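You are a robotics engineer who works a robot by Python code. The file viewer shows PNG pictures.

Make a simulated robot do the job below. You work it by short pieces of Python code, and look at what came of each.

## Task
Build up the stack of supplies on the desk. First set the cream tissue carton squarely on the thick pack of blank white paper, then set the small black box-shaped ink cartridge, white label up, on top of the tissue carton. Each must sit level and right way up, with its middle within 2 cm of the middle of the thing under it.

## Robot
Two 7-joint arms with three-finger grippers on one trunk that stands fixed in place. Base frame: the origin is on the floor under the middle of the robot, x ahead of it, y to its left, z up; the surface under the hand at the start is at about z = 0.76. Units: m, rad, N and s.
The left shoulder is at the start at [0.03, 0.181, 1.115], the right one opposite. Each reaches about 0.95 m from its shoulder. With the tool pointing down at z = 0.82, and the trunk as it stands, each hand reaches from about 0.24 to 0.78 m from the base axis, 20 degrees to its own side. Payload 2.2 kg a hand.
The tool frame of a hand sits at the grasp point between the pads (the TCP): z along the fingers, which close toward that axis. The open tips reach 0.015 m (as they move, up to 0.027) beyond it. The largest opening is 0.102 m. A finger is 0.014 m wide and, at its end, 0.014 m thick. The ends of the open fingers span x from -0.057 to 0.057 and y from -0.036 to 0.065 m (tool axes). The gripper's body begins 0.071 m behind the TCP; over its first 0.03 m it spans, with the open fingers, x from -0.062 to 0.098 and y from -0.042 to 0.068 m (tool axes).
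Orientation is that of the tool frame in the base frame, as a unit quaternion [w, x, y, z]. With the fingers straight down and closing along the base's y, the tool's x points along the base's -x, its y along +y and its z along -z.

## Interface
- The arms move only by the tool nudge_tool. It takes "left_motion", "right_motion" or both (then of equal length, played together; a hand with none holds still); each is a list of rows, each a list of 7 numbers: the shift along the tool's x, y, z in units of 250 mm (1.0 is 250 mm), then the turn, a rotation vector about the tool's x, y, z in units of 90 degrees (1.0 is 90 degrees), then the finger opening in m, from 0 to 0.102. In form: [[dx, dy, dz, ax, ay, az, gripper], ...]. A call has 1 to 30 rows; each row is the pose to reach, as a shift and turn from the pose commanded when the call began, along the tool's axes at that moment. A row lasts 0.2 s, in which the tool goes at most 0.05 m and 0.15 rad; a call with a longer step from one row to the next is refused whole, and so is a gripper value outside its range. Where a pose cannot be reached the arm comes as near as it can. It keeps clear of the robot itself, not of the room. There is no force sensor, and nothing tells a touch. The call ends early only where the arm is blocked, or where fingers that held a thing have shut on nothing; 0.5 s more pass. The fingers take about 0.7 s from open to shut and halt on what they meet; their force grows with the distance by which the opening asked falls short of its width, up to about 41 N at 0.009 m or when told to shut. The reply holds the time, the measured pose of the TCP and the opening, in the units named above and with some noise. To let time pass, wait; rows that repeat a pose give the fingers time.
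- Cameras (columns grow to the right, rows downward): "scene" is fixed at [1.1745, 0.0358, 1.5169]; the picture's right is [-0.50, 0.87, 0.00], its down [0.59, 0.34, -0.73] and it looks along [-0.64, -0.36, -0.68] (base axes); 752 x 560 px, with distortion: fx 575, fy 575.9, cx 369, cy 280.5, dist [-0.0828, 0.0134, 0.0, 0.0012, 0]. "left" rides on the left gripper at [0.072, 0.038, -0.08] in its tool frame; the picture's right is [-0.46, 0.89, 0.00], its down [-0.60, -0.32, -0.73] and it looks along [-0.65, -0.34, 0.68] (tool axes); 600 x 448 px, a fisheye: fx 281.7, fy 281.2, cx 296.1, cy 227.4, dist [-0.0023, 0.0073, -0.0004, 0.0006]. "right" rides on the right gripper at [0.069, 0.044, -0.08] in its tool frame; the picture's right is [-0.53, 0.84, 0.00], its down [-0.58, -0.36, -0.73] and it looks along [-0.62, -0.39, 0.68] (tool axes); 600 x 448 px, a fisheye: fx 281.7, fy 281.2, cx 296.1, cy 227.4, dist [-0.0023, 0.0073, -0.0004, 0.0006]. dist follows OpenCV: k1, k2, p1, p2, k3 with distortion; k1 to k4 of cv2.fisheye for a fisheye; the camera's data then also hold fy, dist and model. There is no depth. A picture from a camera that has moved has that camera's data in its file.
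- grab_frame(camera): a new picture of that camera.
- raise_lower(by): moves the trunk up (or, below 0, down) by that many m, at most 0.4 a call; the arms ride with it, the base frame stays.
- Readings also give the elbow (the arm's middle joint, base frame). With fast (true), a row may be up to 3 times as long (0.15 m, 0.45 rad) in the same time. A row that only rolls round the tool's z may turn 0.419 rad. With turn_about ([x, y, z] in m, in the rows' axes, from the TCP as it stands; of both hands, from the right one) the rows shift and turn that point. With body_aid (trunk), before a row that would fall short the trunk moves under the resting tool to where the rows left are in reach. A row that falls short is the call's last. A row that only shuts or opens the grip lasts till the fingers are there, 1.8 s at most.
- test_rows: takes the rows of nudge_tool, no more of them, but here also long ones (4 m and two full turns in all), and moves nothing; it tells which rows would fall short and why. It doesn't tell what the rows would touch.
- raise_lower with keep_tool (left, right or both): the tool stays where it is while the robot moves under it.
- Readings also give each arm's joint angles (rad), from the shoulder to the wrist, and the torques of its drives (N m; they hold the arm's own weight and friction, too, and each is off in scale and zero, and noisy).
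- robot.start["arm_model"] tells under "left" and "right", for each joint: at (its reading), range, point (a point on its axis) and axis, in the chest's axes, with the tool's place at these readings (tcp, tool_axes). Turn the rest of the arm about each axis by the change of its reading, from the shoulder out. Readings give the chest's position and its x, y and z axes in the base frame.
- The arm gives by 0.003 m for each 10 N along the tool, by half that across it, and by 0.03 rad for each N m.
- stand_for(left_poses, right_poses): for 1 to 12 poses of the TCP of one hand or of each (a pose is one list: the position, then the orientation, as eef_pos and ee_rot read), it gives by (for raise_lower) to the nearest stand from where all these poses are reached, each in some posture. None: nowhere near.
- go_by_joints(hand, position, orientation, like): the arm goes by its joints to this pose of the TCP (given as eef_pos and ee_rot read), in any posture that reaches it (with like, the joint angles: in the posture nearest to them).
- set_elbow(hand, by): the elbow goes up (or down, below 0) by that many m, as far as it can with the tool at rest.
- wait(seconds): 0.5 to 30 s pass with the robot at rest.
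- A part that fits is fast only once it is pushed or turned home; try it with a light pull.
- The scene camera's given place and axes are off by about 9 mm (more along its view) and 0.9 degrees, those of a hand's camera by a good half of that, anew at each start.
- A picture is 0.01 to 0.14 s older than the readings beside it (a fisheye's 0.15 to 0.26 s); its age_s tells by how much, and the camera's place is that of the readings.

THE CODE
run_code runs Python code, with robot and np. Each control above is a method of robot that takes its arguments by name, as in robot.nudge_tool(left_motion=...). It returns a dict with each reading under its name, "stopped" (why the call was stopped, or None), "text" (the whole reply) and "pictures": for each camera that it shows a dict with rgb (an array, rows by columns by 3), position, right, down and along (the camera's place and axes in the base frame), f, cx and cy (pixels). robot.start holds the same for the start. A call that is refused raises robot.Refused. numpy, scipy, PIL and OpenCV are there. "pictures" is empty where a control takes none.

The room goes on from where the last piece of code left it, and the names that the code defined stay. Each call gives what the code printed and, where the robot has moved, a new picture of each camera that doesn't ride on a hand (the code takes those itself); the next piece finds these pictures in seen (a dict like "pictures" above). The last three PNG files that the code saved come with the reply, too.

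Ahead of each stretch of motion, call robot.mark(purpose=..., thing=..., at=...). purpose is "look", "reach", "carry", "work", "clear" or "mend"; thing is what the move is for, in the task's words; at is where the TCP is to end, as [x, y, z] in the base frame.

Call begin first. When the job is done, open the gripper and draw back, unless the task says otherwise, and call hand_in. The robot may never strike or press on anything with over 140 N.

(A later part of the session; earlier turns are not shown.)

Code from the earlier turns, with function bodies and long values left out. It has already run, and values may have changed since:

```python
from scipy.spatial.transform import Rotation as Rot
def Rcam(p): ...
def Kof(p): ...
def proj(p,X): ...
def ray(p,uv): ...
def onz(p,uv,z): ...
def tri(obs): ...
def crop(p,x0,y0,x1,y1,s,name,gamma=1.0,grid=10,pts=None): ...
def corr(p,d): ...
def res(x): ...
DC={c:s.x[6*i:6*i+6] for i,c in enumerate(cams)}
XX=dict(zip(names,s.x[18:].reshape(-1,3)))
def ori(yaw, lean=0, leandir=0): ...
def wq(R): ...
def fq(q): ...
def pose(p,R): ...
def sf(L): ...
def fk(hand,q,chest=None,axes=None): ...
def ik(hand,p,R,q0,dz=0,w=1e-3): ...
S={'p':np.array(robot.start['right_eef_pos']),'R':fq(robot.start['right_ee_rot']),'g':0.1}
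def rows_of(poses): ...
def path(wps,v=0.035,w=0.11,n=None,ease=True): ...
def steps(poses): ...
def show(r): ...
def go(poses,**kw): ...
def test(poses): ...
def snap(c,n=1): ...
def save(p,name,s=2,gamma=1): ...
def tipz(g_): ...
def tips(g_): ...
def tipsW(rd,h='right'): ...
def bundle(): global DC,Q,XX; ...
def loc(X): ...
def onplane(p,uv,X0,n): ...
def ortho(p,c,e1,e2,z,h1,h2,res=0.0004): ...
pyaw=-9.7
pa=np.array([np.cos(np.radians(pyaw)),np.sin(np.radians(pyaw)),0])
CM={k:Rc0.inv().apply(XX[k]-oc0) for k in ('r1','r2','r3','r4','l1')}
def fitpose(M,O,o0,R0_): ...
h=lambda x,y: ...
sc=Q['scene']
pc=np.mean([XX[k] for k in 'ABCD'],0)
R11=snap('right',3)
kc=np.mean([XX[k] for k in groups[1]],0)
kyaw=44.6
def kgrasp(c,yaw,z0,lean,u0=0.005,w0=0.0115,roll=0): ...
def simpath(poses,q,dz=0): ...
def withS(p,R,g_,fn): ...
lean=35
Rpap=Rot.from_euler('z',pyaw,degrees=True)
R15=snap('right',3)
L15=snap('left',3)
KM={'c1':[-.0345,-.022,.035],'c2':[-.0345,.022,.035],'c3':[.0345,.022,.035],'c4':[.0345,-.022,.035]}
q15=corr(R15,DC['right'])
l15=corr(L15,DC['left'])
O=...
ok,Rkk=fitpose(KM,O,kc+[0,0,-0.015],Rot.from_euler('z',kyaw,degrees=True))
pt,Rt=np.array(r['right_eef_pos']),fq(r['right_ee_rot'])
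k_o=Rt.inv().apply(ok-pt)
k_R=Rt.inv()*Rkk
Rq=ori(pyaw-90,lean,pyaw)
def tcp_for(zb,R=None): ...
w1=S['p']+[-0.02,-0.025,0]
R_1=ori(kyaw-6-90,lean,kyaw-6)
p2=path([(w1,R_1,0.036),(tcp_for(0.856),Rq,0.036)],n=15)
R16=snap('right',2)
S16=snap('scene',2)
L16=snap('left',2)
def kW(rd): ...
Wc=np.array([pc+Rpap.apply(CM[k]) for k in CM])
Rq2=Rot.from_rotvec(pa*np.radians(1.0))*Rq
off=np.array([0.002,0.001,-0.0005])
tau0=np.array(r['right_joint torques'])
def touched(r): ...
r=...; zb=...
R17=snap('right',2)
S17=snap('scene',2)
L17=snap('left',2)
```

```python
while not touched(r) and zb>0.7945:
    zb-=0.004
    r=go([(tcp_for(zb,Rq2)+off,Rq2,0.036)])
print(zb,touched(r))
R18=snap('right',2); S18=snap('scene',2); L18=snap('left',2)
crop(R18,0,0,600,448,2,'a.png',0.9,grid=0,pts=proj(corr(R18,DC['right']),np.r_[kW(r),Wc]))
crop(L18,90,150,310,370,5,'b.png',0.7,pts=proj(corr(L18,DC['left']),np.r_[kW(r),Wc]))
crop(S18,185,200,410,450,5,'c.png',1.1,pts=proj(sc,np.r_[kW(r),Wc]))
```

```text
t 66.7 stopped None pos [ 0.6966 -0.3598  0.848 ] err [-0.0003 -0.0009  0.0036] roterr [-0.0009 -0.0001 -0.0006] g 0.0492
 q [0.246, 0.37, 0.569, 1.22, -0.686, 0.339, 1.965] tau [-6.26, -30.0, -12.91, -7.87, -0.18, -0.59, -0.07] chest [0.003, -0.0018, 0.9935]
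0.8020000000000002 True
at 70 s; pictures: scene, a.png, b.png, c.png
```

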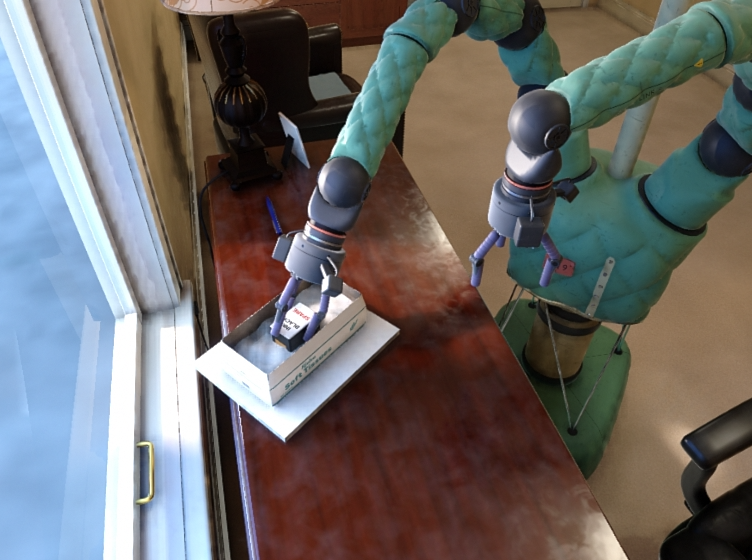

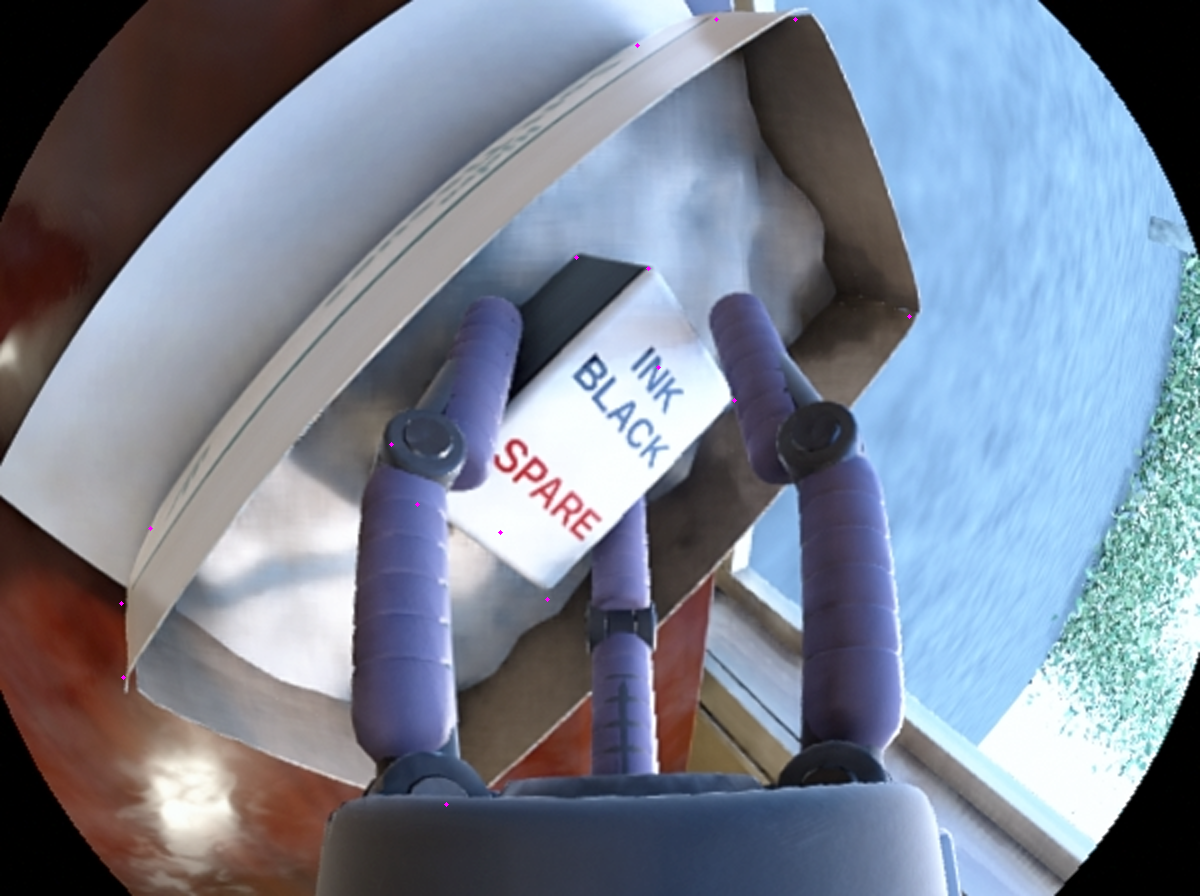

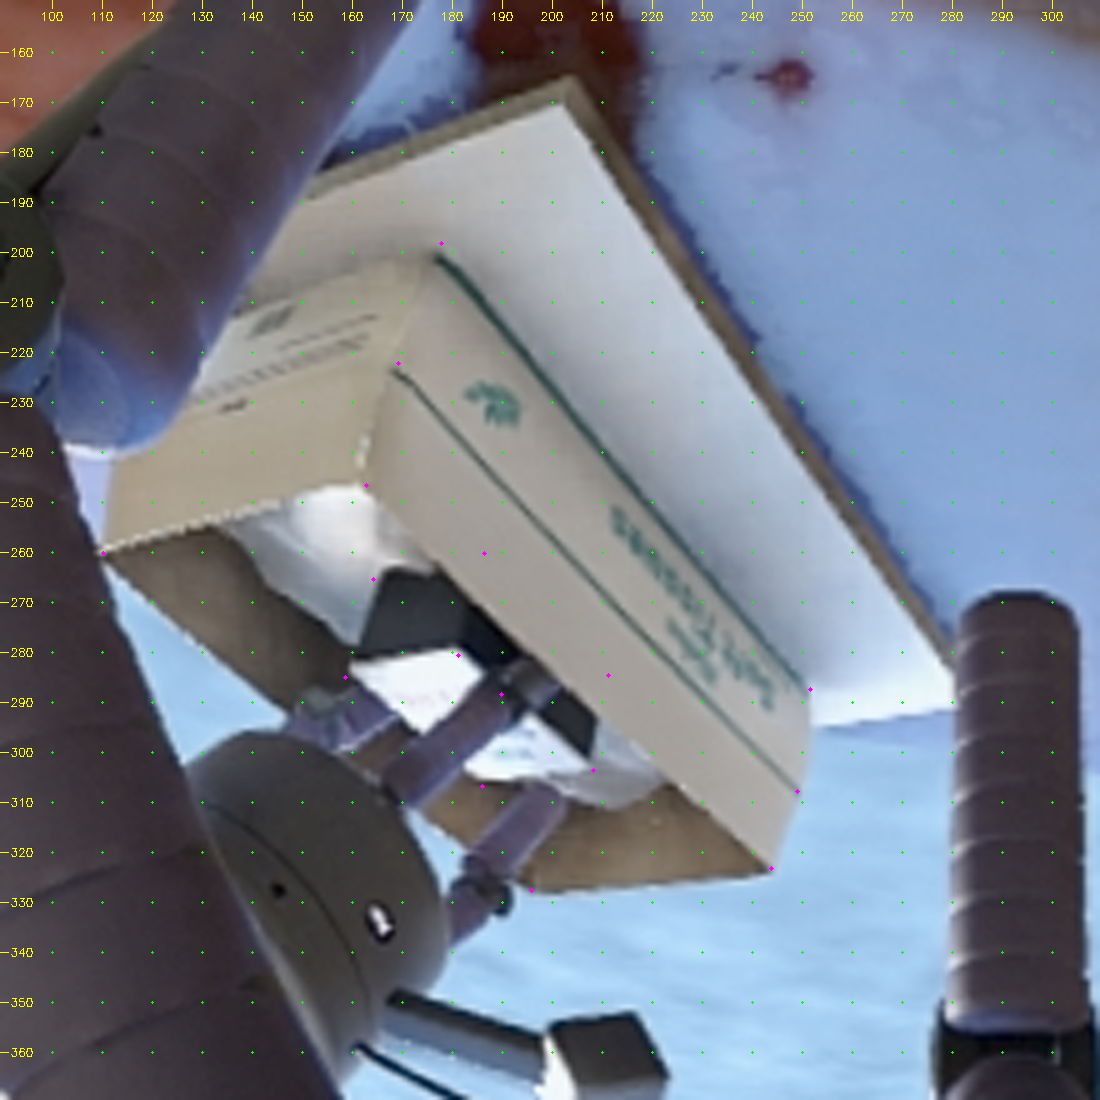

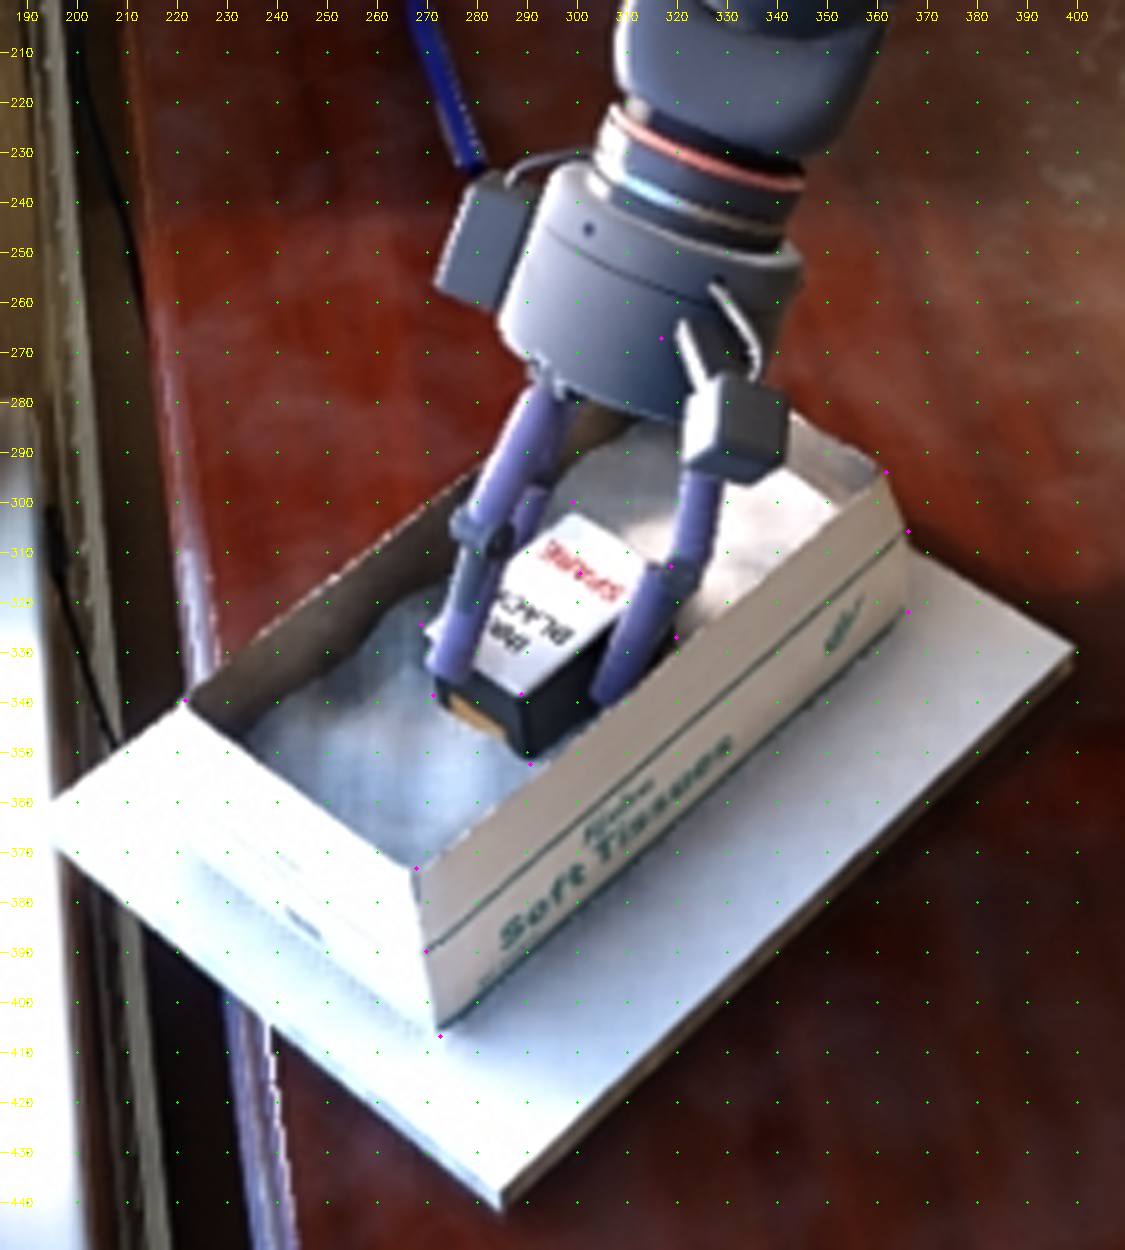

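```python
def touched(r):
    d=np.array(r['right_joint torques'])-tau0
    return bool(r['stopped'] or np.hypot(d[4],d[5])>0.35 or r['right_eef_pos'][2]-S['p'][2]>0.0055)
while not touched(r) and zb>0.7905:
    zb-=0.004
    r=go([(tcp_for(zb,Rq2)+off,Rq2,0.036)])
print(zb,touched(r))
R19=snap('right',2); S19=snap('scene',2); L19=snap('left',2)
crop(R19,0,0,600,448,2,'a.png',0.9,grid=0,pts=proj(corr(R19,DC['right']),np.r_[kW(r),Wc]))
crop(L19,90,150,310,370,5,'b.png',0.7,pts=proj(corr(L19,DC['left']),np.r_[kW(r),Wc]))
crop(S19,185,200,410,450,5,'c.png',1.1,pts=proj(sc,np.r_[kW(r),Wc]))
```

```text
t 72.1 stopped None pos [ 0.6962 -0.3592  0.8414] err [-0.0007 -0.0003  0.001 ] roterr [-0.0018  0.0009 -0.0025] g 0.0492
 q [0.25, 0.374, 0.578, 1.216, -0.695, 0.332, 1.974] tau [-6.52, -29.71, -13.34, -7.73, 0.01, -0.54, -0.11] chest [0.003, -0.0018, 0.9935]
t 73.0 stopped None pos [ 0.6966 -0.3599  0.8376] err [-0.0003 -0.001   0.0012] roterr [-0.0019  0.004  -0.0011] g 0.0492
 q [0.253, 0.379, 0.583, 1.211, -0.7, 0.326, 1.977] tau [-6.35, -30.98, -12.76, -7.82, -0.17, -0.6, -0.05] chest [0.0031, -0.0018, 0.9935]
t 73.8 stopped None pos [ 0.6961 -0.3591  0.8332] err [-0.0008 -0.0002  0.0008] roterr [-0.0028  0.0001 -0.0042] g 0.0492
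 q [0.253, 0.38, 0.59, 1.208, -0.71, 0.321, 1.988] tau [-5.81, -30.08, -12.85, -7.89, -0.16, -0.59, -0.05] chest [0.0031, -0.0017, 0.9935]
0.7900000000000001 False
at 77 s; pictures: scene, a.png, b.png, c.png
```

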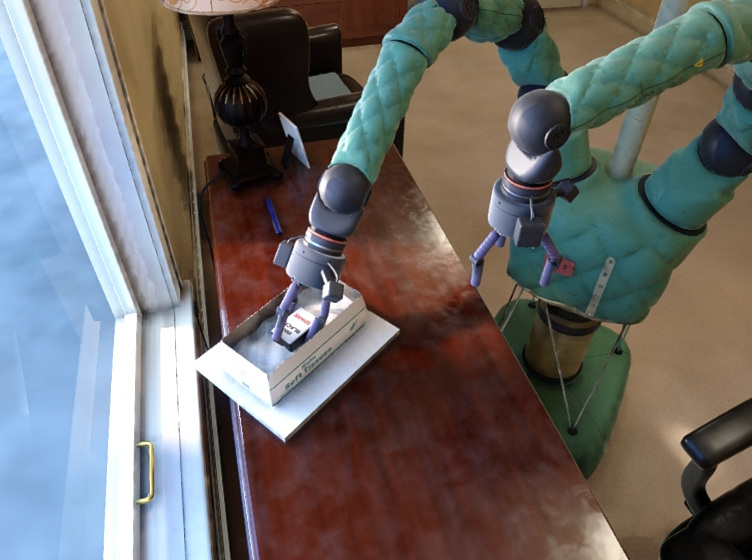

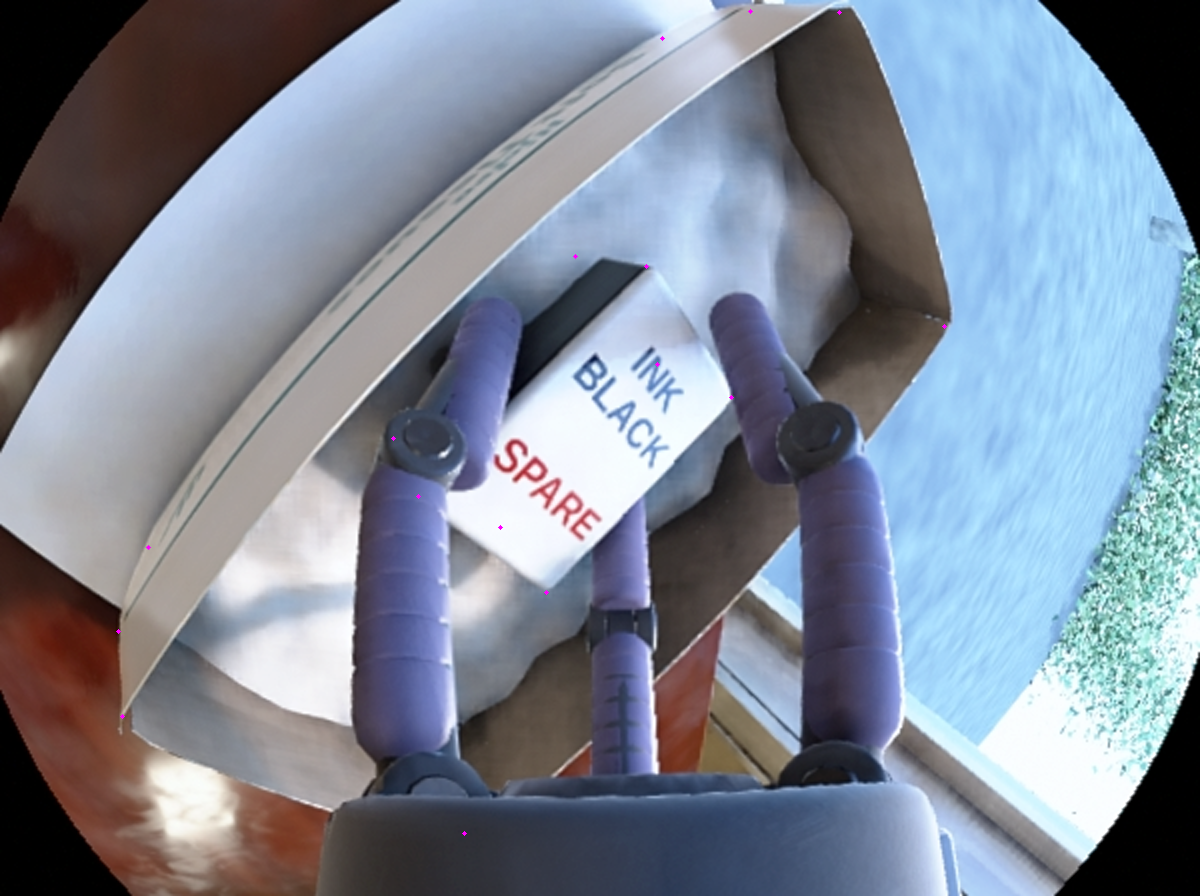

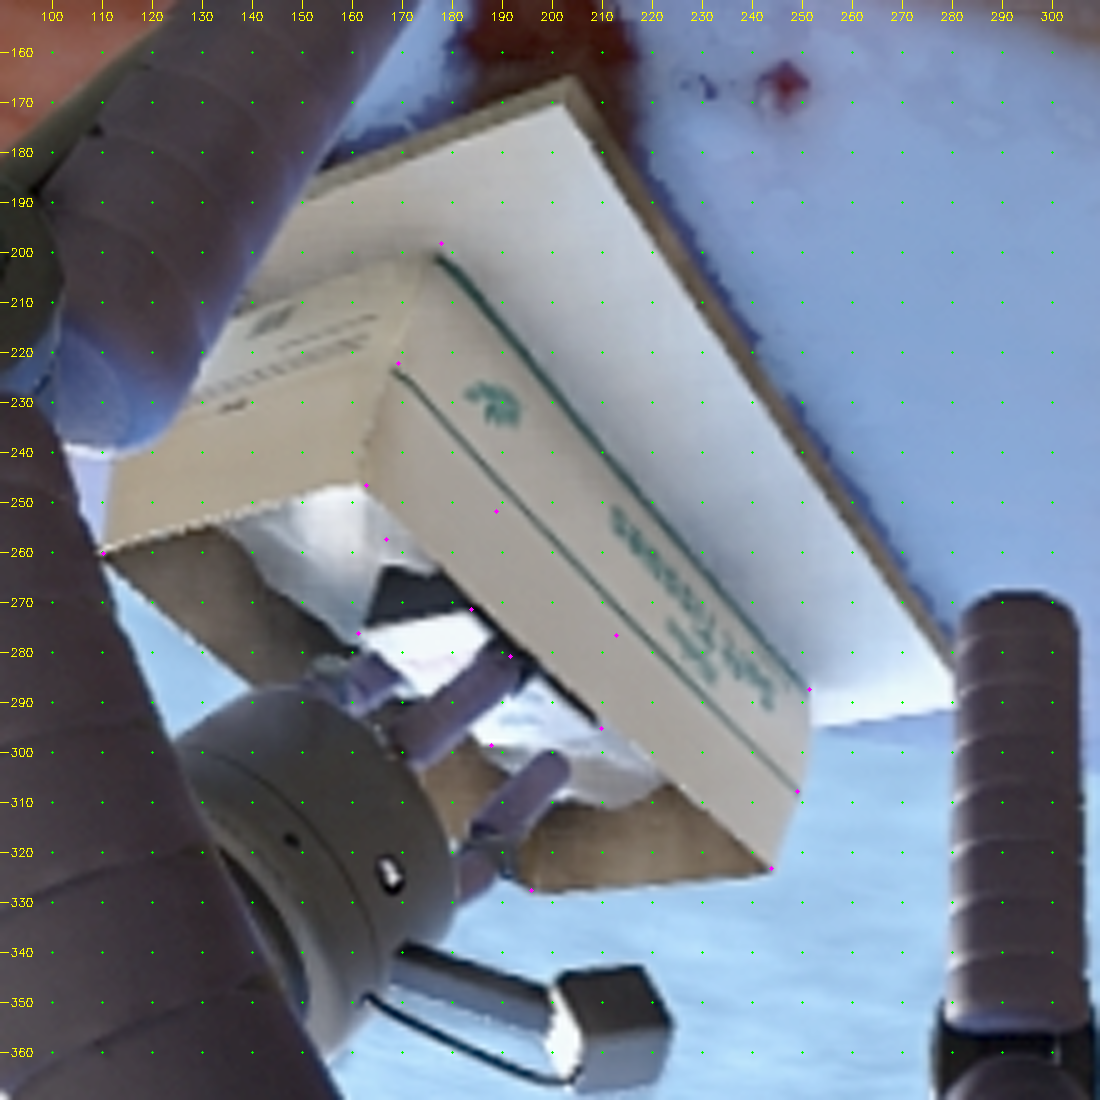

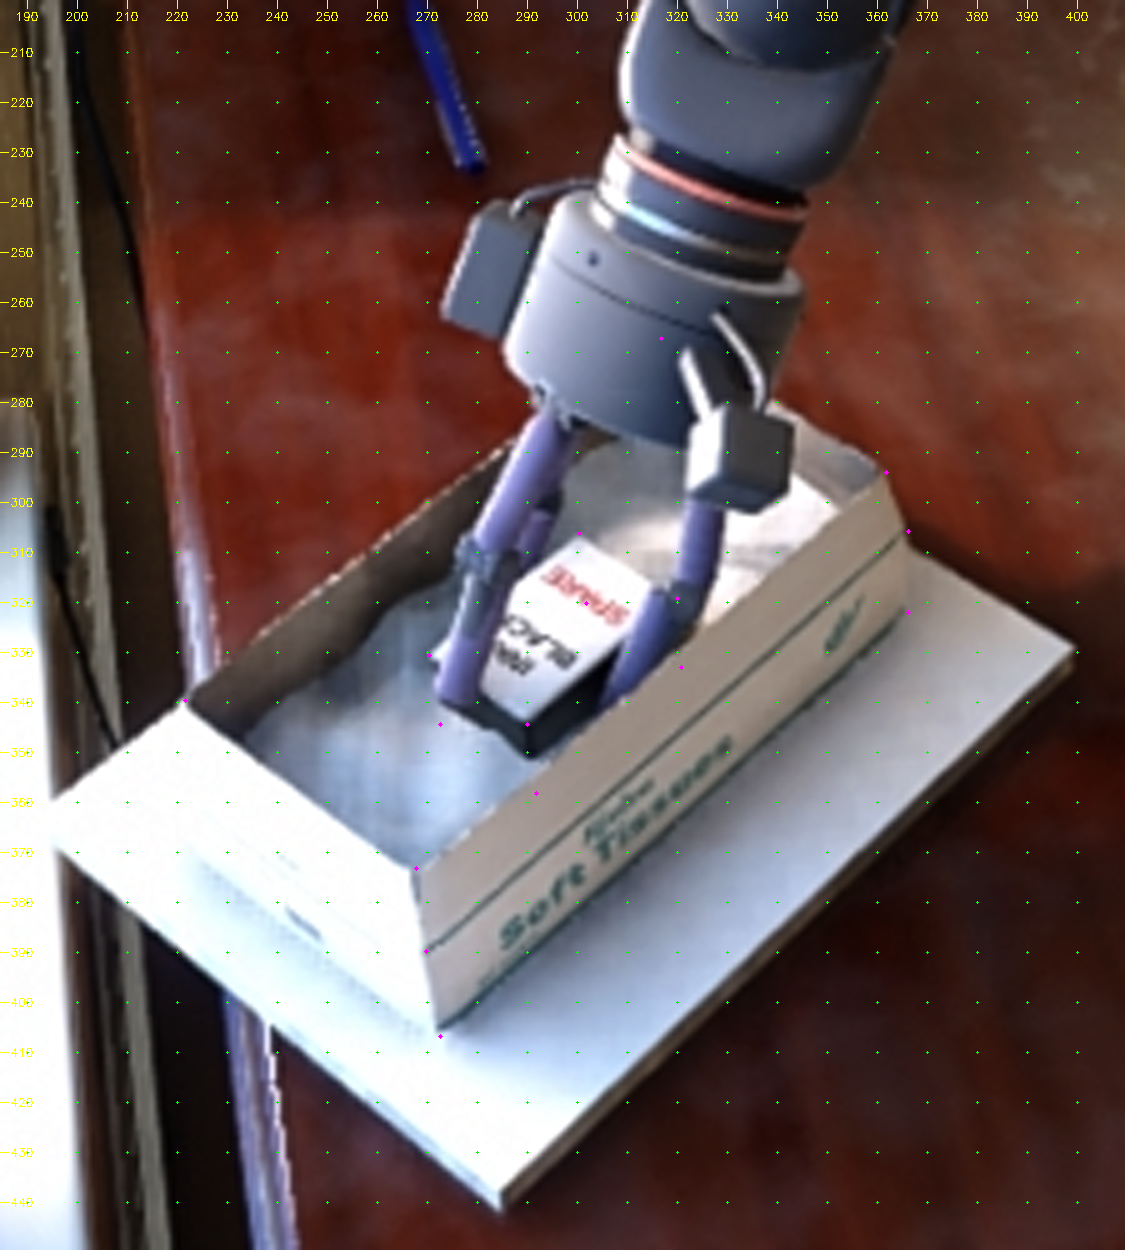

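```python
for z_ in (0.781,0.7765,0.7735,0.771):
    zb=z_
    r=go([(a,b,0.036) for a,b,c in path([(tcp_for(zb,Rq2)+off,Rq2,0.036)],n=2 if z_>0.78 else 1,ease=False)])
    if touched(r): break
print(zb,touched(r))
R20=snap('right',2); S20=snap('scene',2); L20=snap('left',2)
crop(R20,0,0,600,448,2,'a.png',0.9,grid=0,pts=proj(corr(R20,DC['right']),np.r_[kW(r),Wc]))
crop(L20,90,150,310,370,5,'b.png',0.7,pts=proj(corr(L20,DC['left']),np.r_[kW(r),Wc]))
crop(S20,185,200,410,450,5,'c.png',1.1,pts=proj(sc,np.r_[kW(r),Wc]))
```

```text
t 79.6 stopped None pos [ 0.696  -0.3617  0.8249] err [-0.0009 -0.0028  0.0015] roterr [-0.0028  0.0001 -0.0042] g 0.0492
 q [0.258, 0.387, 0.606, 1.197, -0.728, 0.309, 2.002] tau [-7.01, -30.36, -12.74, -7.64, -0.15, -0.54, -0.08] chest [0.003, -0.0017, 0.9935]
t 80.5 stopped None pos [ 0.6963 -0.3604  0.8192] err [-0.0006 -0.0015  0.0003] roterr [-0.0007  0.0026 -0.0007] g 0.0492
 q [0.262, 0.393, 0.616, 1.19, -0.74, 0.302, 2.014] tau [-6.36, -31.1, -12.63, -7.56, -0.18, -0.55, -0.04] chest [0.003, -0.0017, 0.9935]
t 81.4 stopped None pos [ 0.6969 -0.3601  0.8186] err [ 0.     -0.0012  0.0027] roterr [-0.003   0.0014  0.0016] g 0.0492
 q [0.262, 0.393, 0.621, 1.185, -0.747, 0.302, 2.018] tau [-5.25, -28.25, -11.32, -5.19, 0.0, -0.15, 0.01] chest [0.0028, -0.0015, 0.9936]
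0.7735 True
at 84 s; pictures: scene, a.png, b.png, c.png
```

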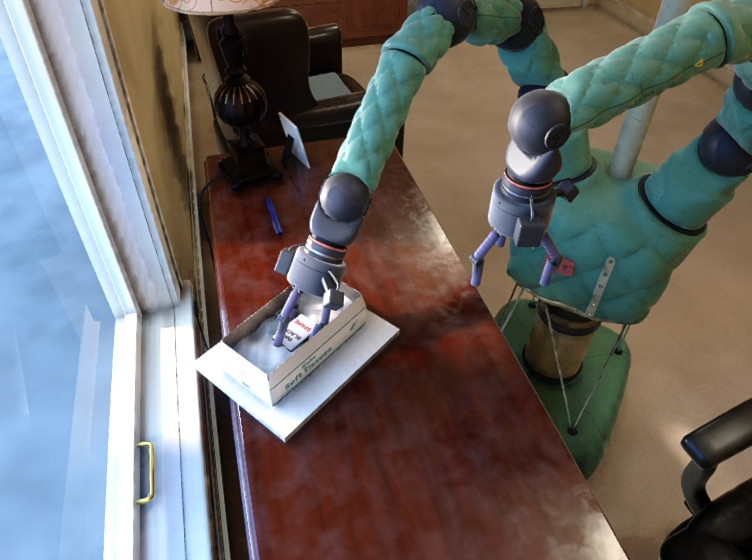

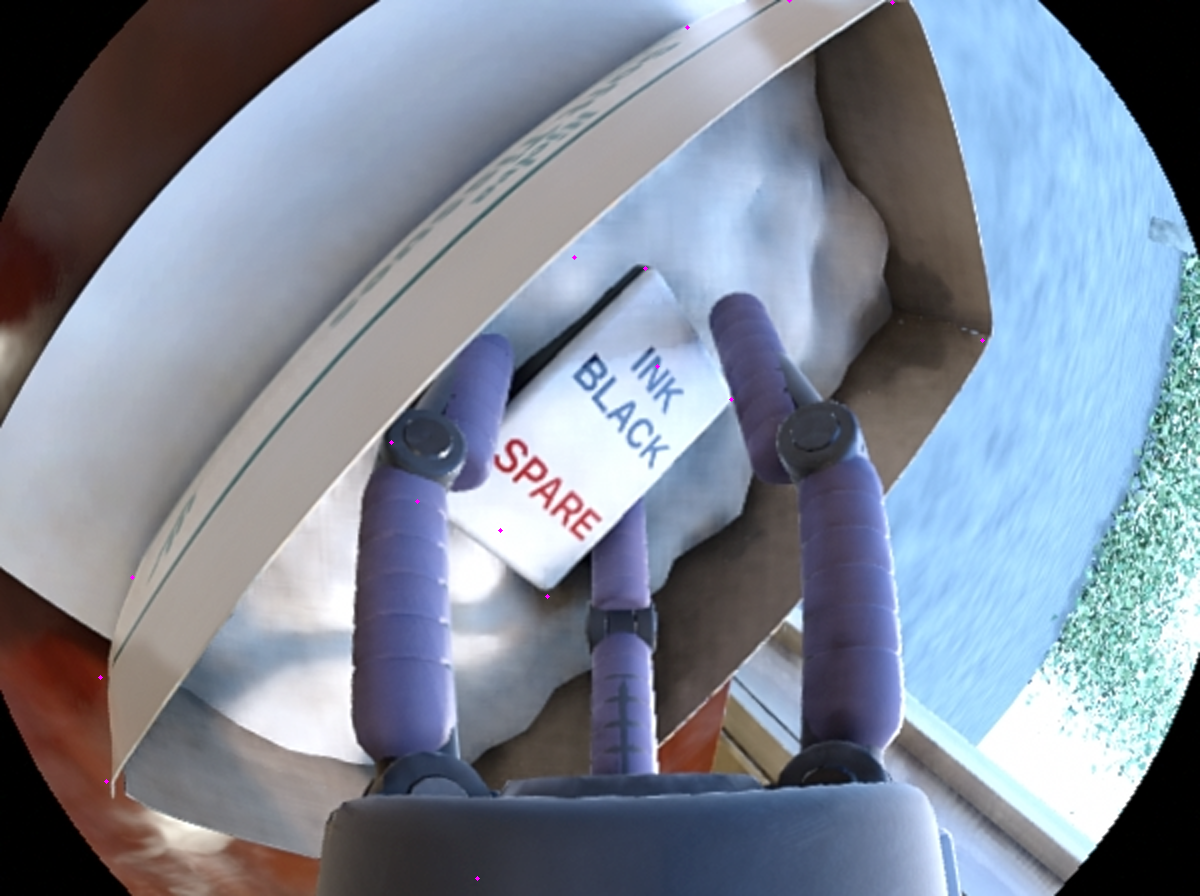

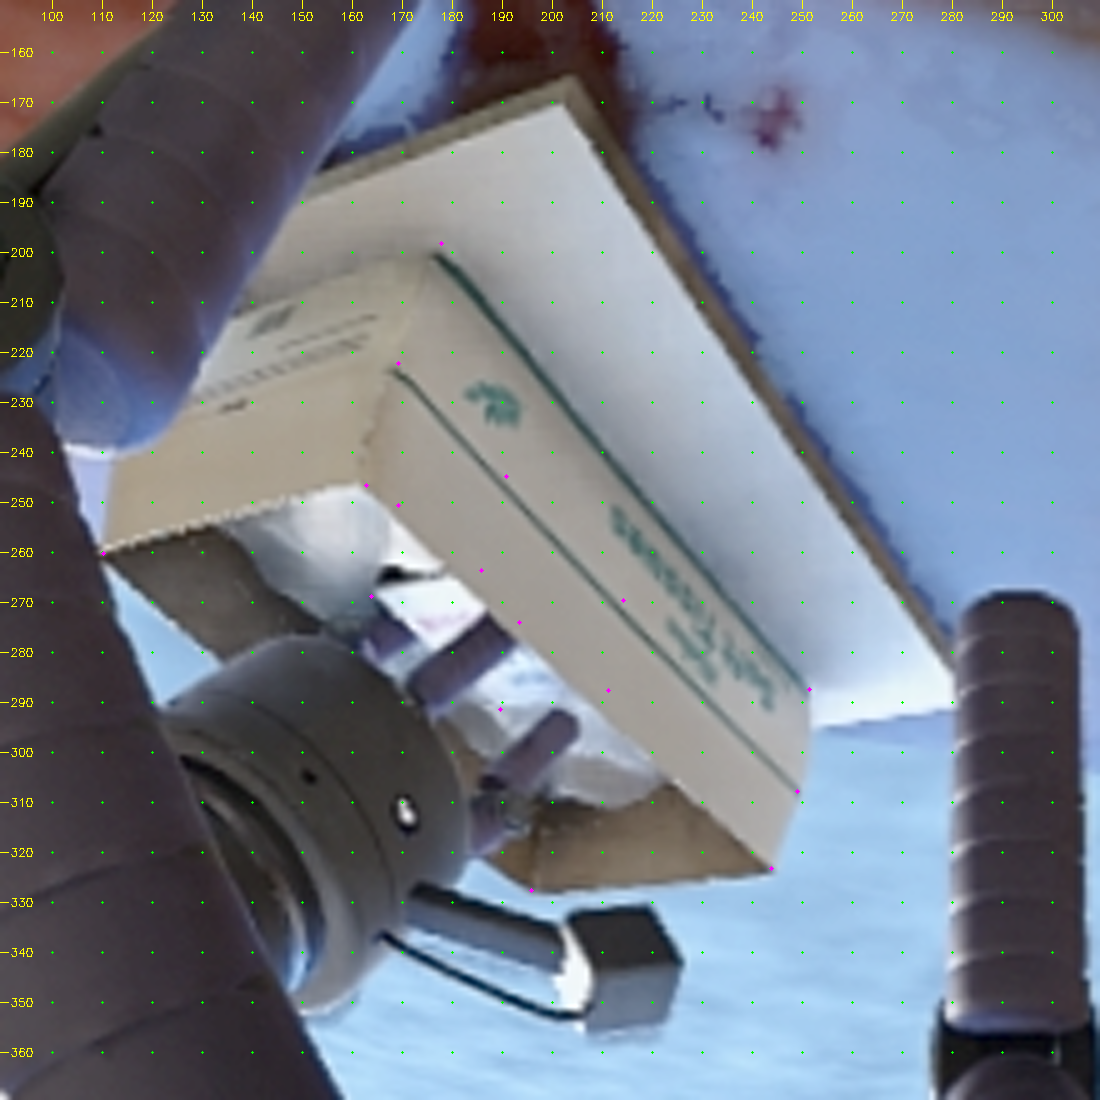

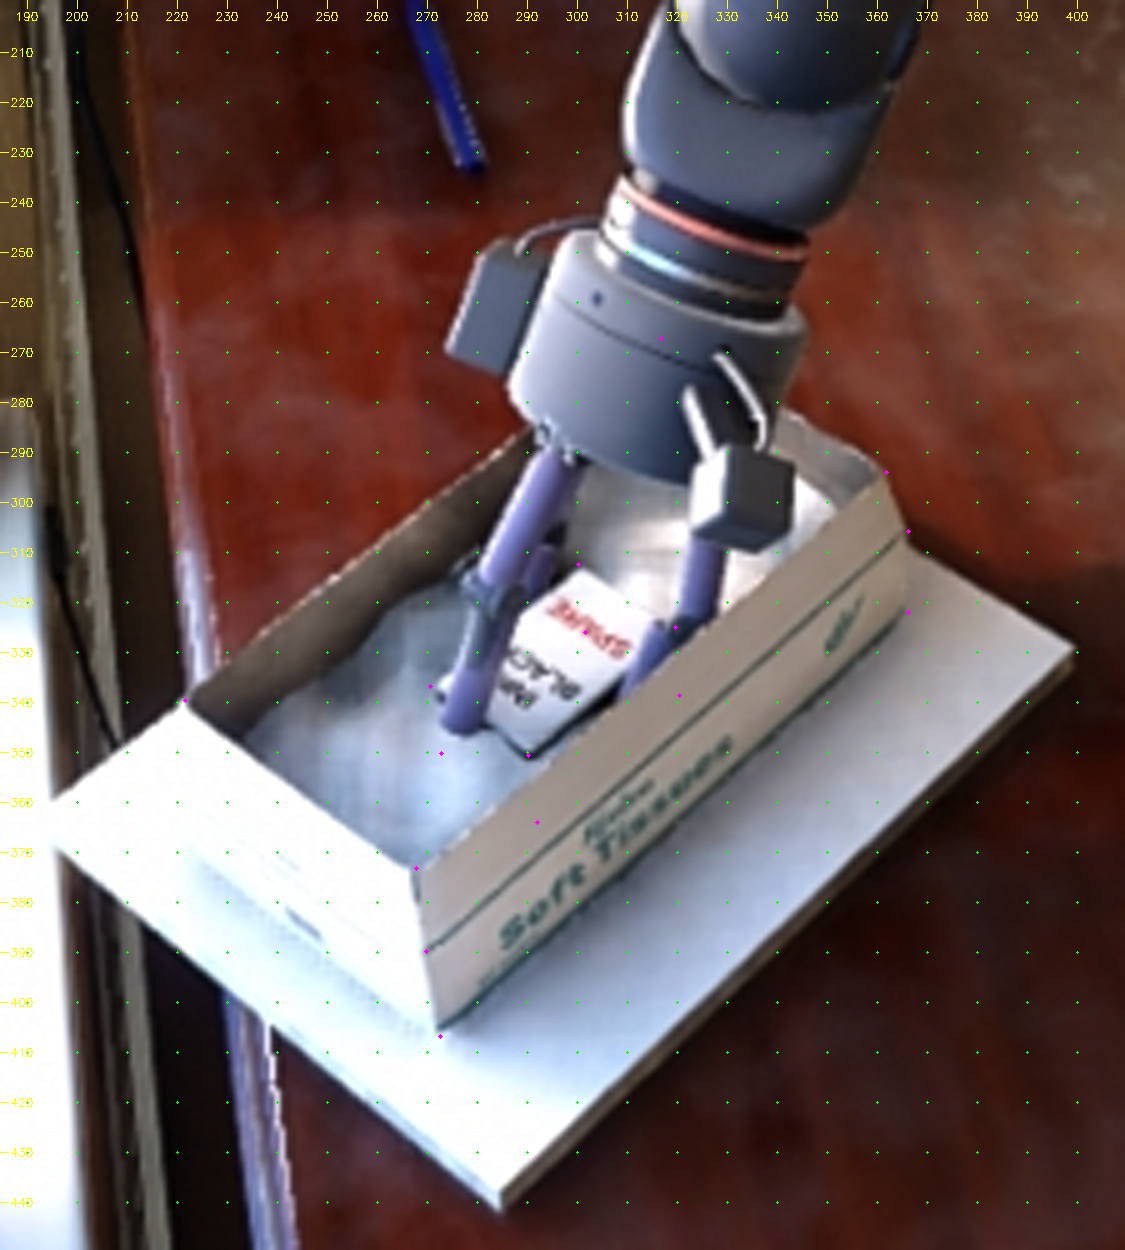

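```python
back=S['p']+[0,0,0.17]-0.09*pa
robot.mark(purpose='clear',thing='black ink cartridge',at=back.tolist())
r=go([(S['p'].copy(),Rq2,0.060)])
R21=snap('right',2); S21=snap('scene',2)
crop(R21,0,0,600,448,2,'a.png',0.9,grid=0)
crop(S21,185,200,410,450,5,'c.png',1.1,pts=proj(sc,Wc))
p3=path([(S['p']+[0,0,0.075]-0.008*pa,Rq2,0.060),(back,Rq2,0.10)],n=8); t=test(p3)
print([(np.round(a,3).tolist(),round(c,4)) for a,b,c in p3])
```

```text
t 85.5 stopped None pos [ 0.6971 -0.3599  0.817 ] err [ 0.0002 -0.001   0.0011] roterr [-0.0042  0.0029  0.0012] g 0.0581
 q [0.264, 0.396, 0.621, 1.183, -0.749, 0.302, 2.019] tau [-6.06, -30.87, -12.85, -7.03, 0.05, -0.58, -0.07] chest [0.0029, -0.0017, 0.9935]
(8, np.float64(0.0355698351655472), 0.0)
every row is in reach
[([0.697, -0.359, 0.825], 0.06), ([0.695, -0.359, 0.851], 0.06), ([0.69, -0.358, 0.883], 0.06), ([0.682, -0.356, 0.912], 0.0621), ([0.664, -0.353, 0.939], 0.0704), ([0.639, -0.349, 0.964], 0.0837), ([0.616, -0.345, 0.981], 0.0957), ([0.608, -0.344, 0.986], 0.1)]
at 86 s; pictures: scene, a.png, c.png
```

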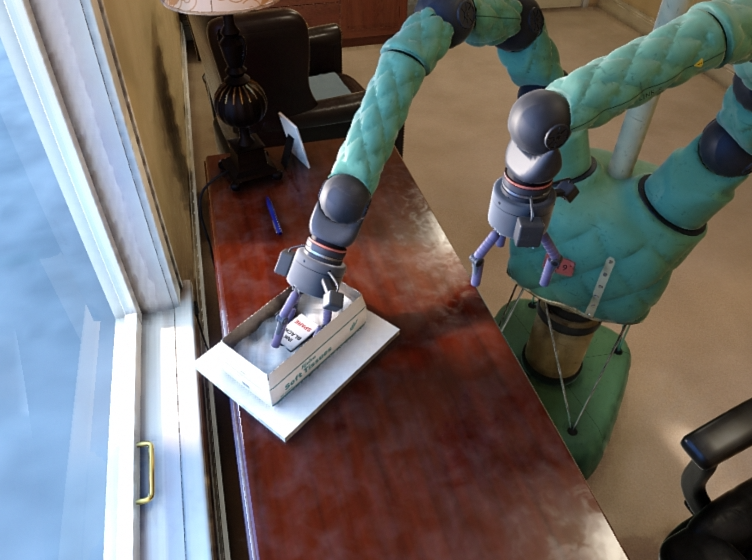

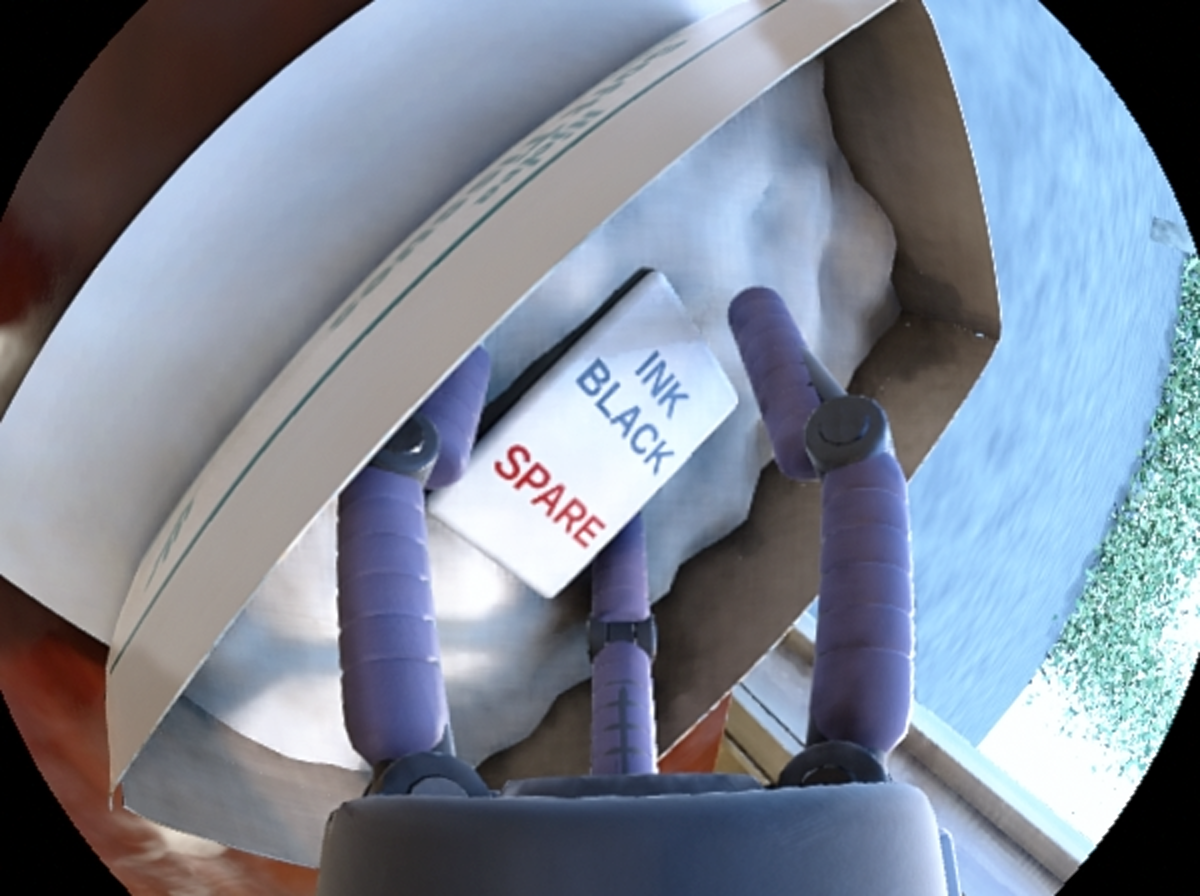

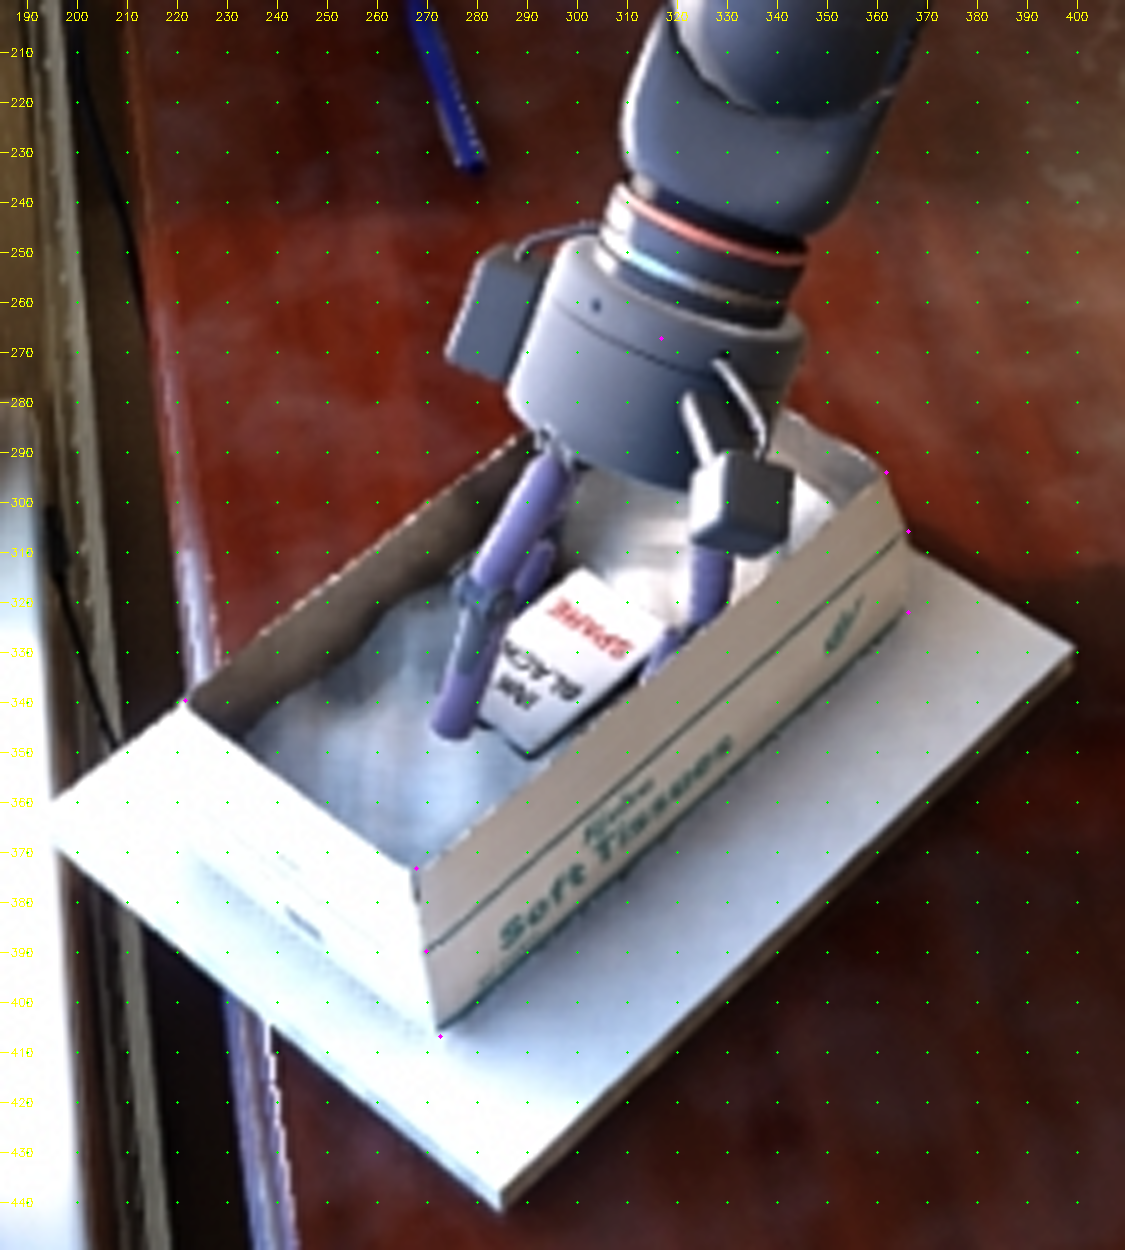

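```python
r=go([(a,b,round(c,4)) for a,b,c in p3])
R22=snap('right',3); S22=snap('scene',3); L22=snap('left',3)
Kt=np.array([pc+[0,0,0.005]+Rpap.apply(KM[k]) for k in ('c1','c2','c3','c4')])
PP=np.r_[Kt,Wc[:4],[XX[k] for k in 'ABCD']]
crop(R22,130,0,480,300,4,'a.png',1.2,grid=20,pts=proj(corr(R22,DC['right']),PP))
crop(L22,90,150,310,370,5,'b.png',1.1,pts=proj(corr(L22,DC['left']),PP))
crop(S22,185,250,410,450,6,'c.png',1.2,pts=proj(sc,PP))
```

```text
t 87.6 stopped None pos [ 0.6081 -0.3434  0.9868] err [-0.      0.0003  0.0009] roterr [-0.0015  0.0044 -0.0024] g 0.098
 q [0.157, -0.023, 0.541, 1.489, -0.583, 0.511, 1.901] tau [-4.43, -20.84, -12.2, -8.53, 0.02, -0.43, -0.1] chest [0.0025, -0.0016, 0.9935]
at 88 s; pictures: scene, a.png, b.png, c.png
```

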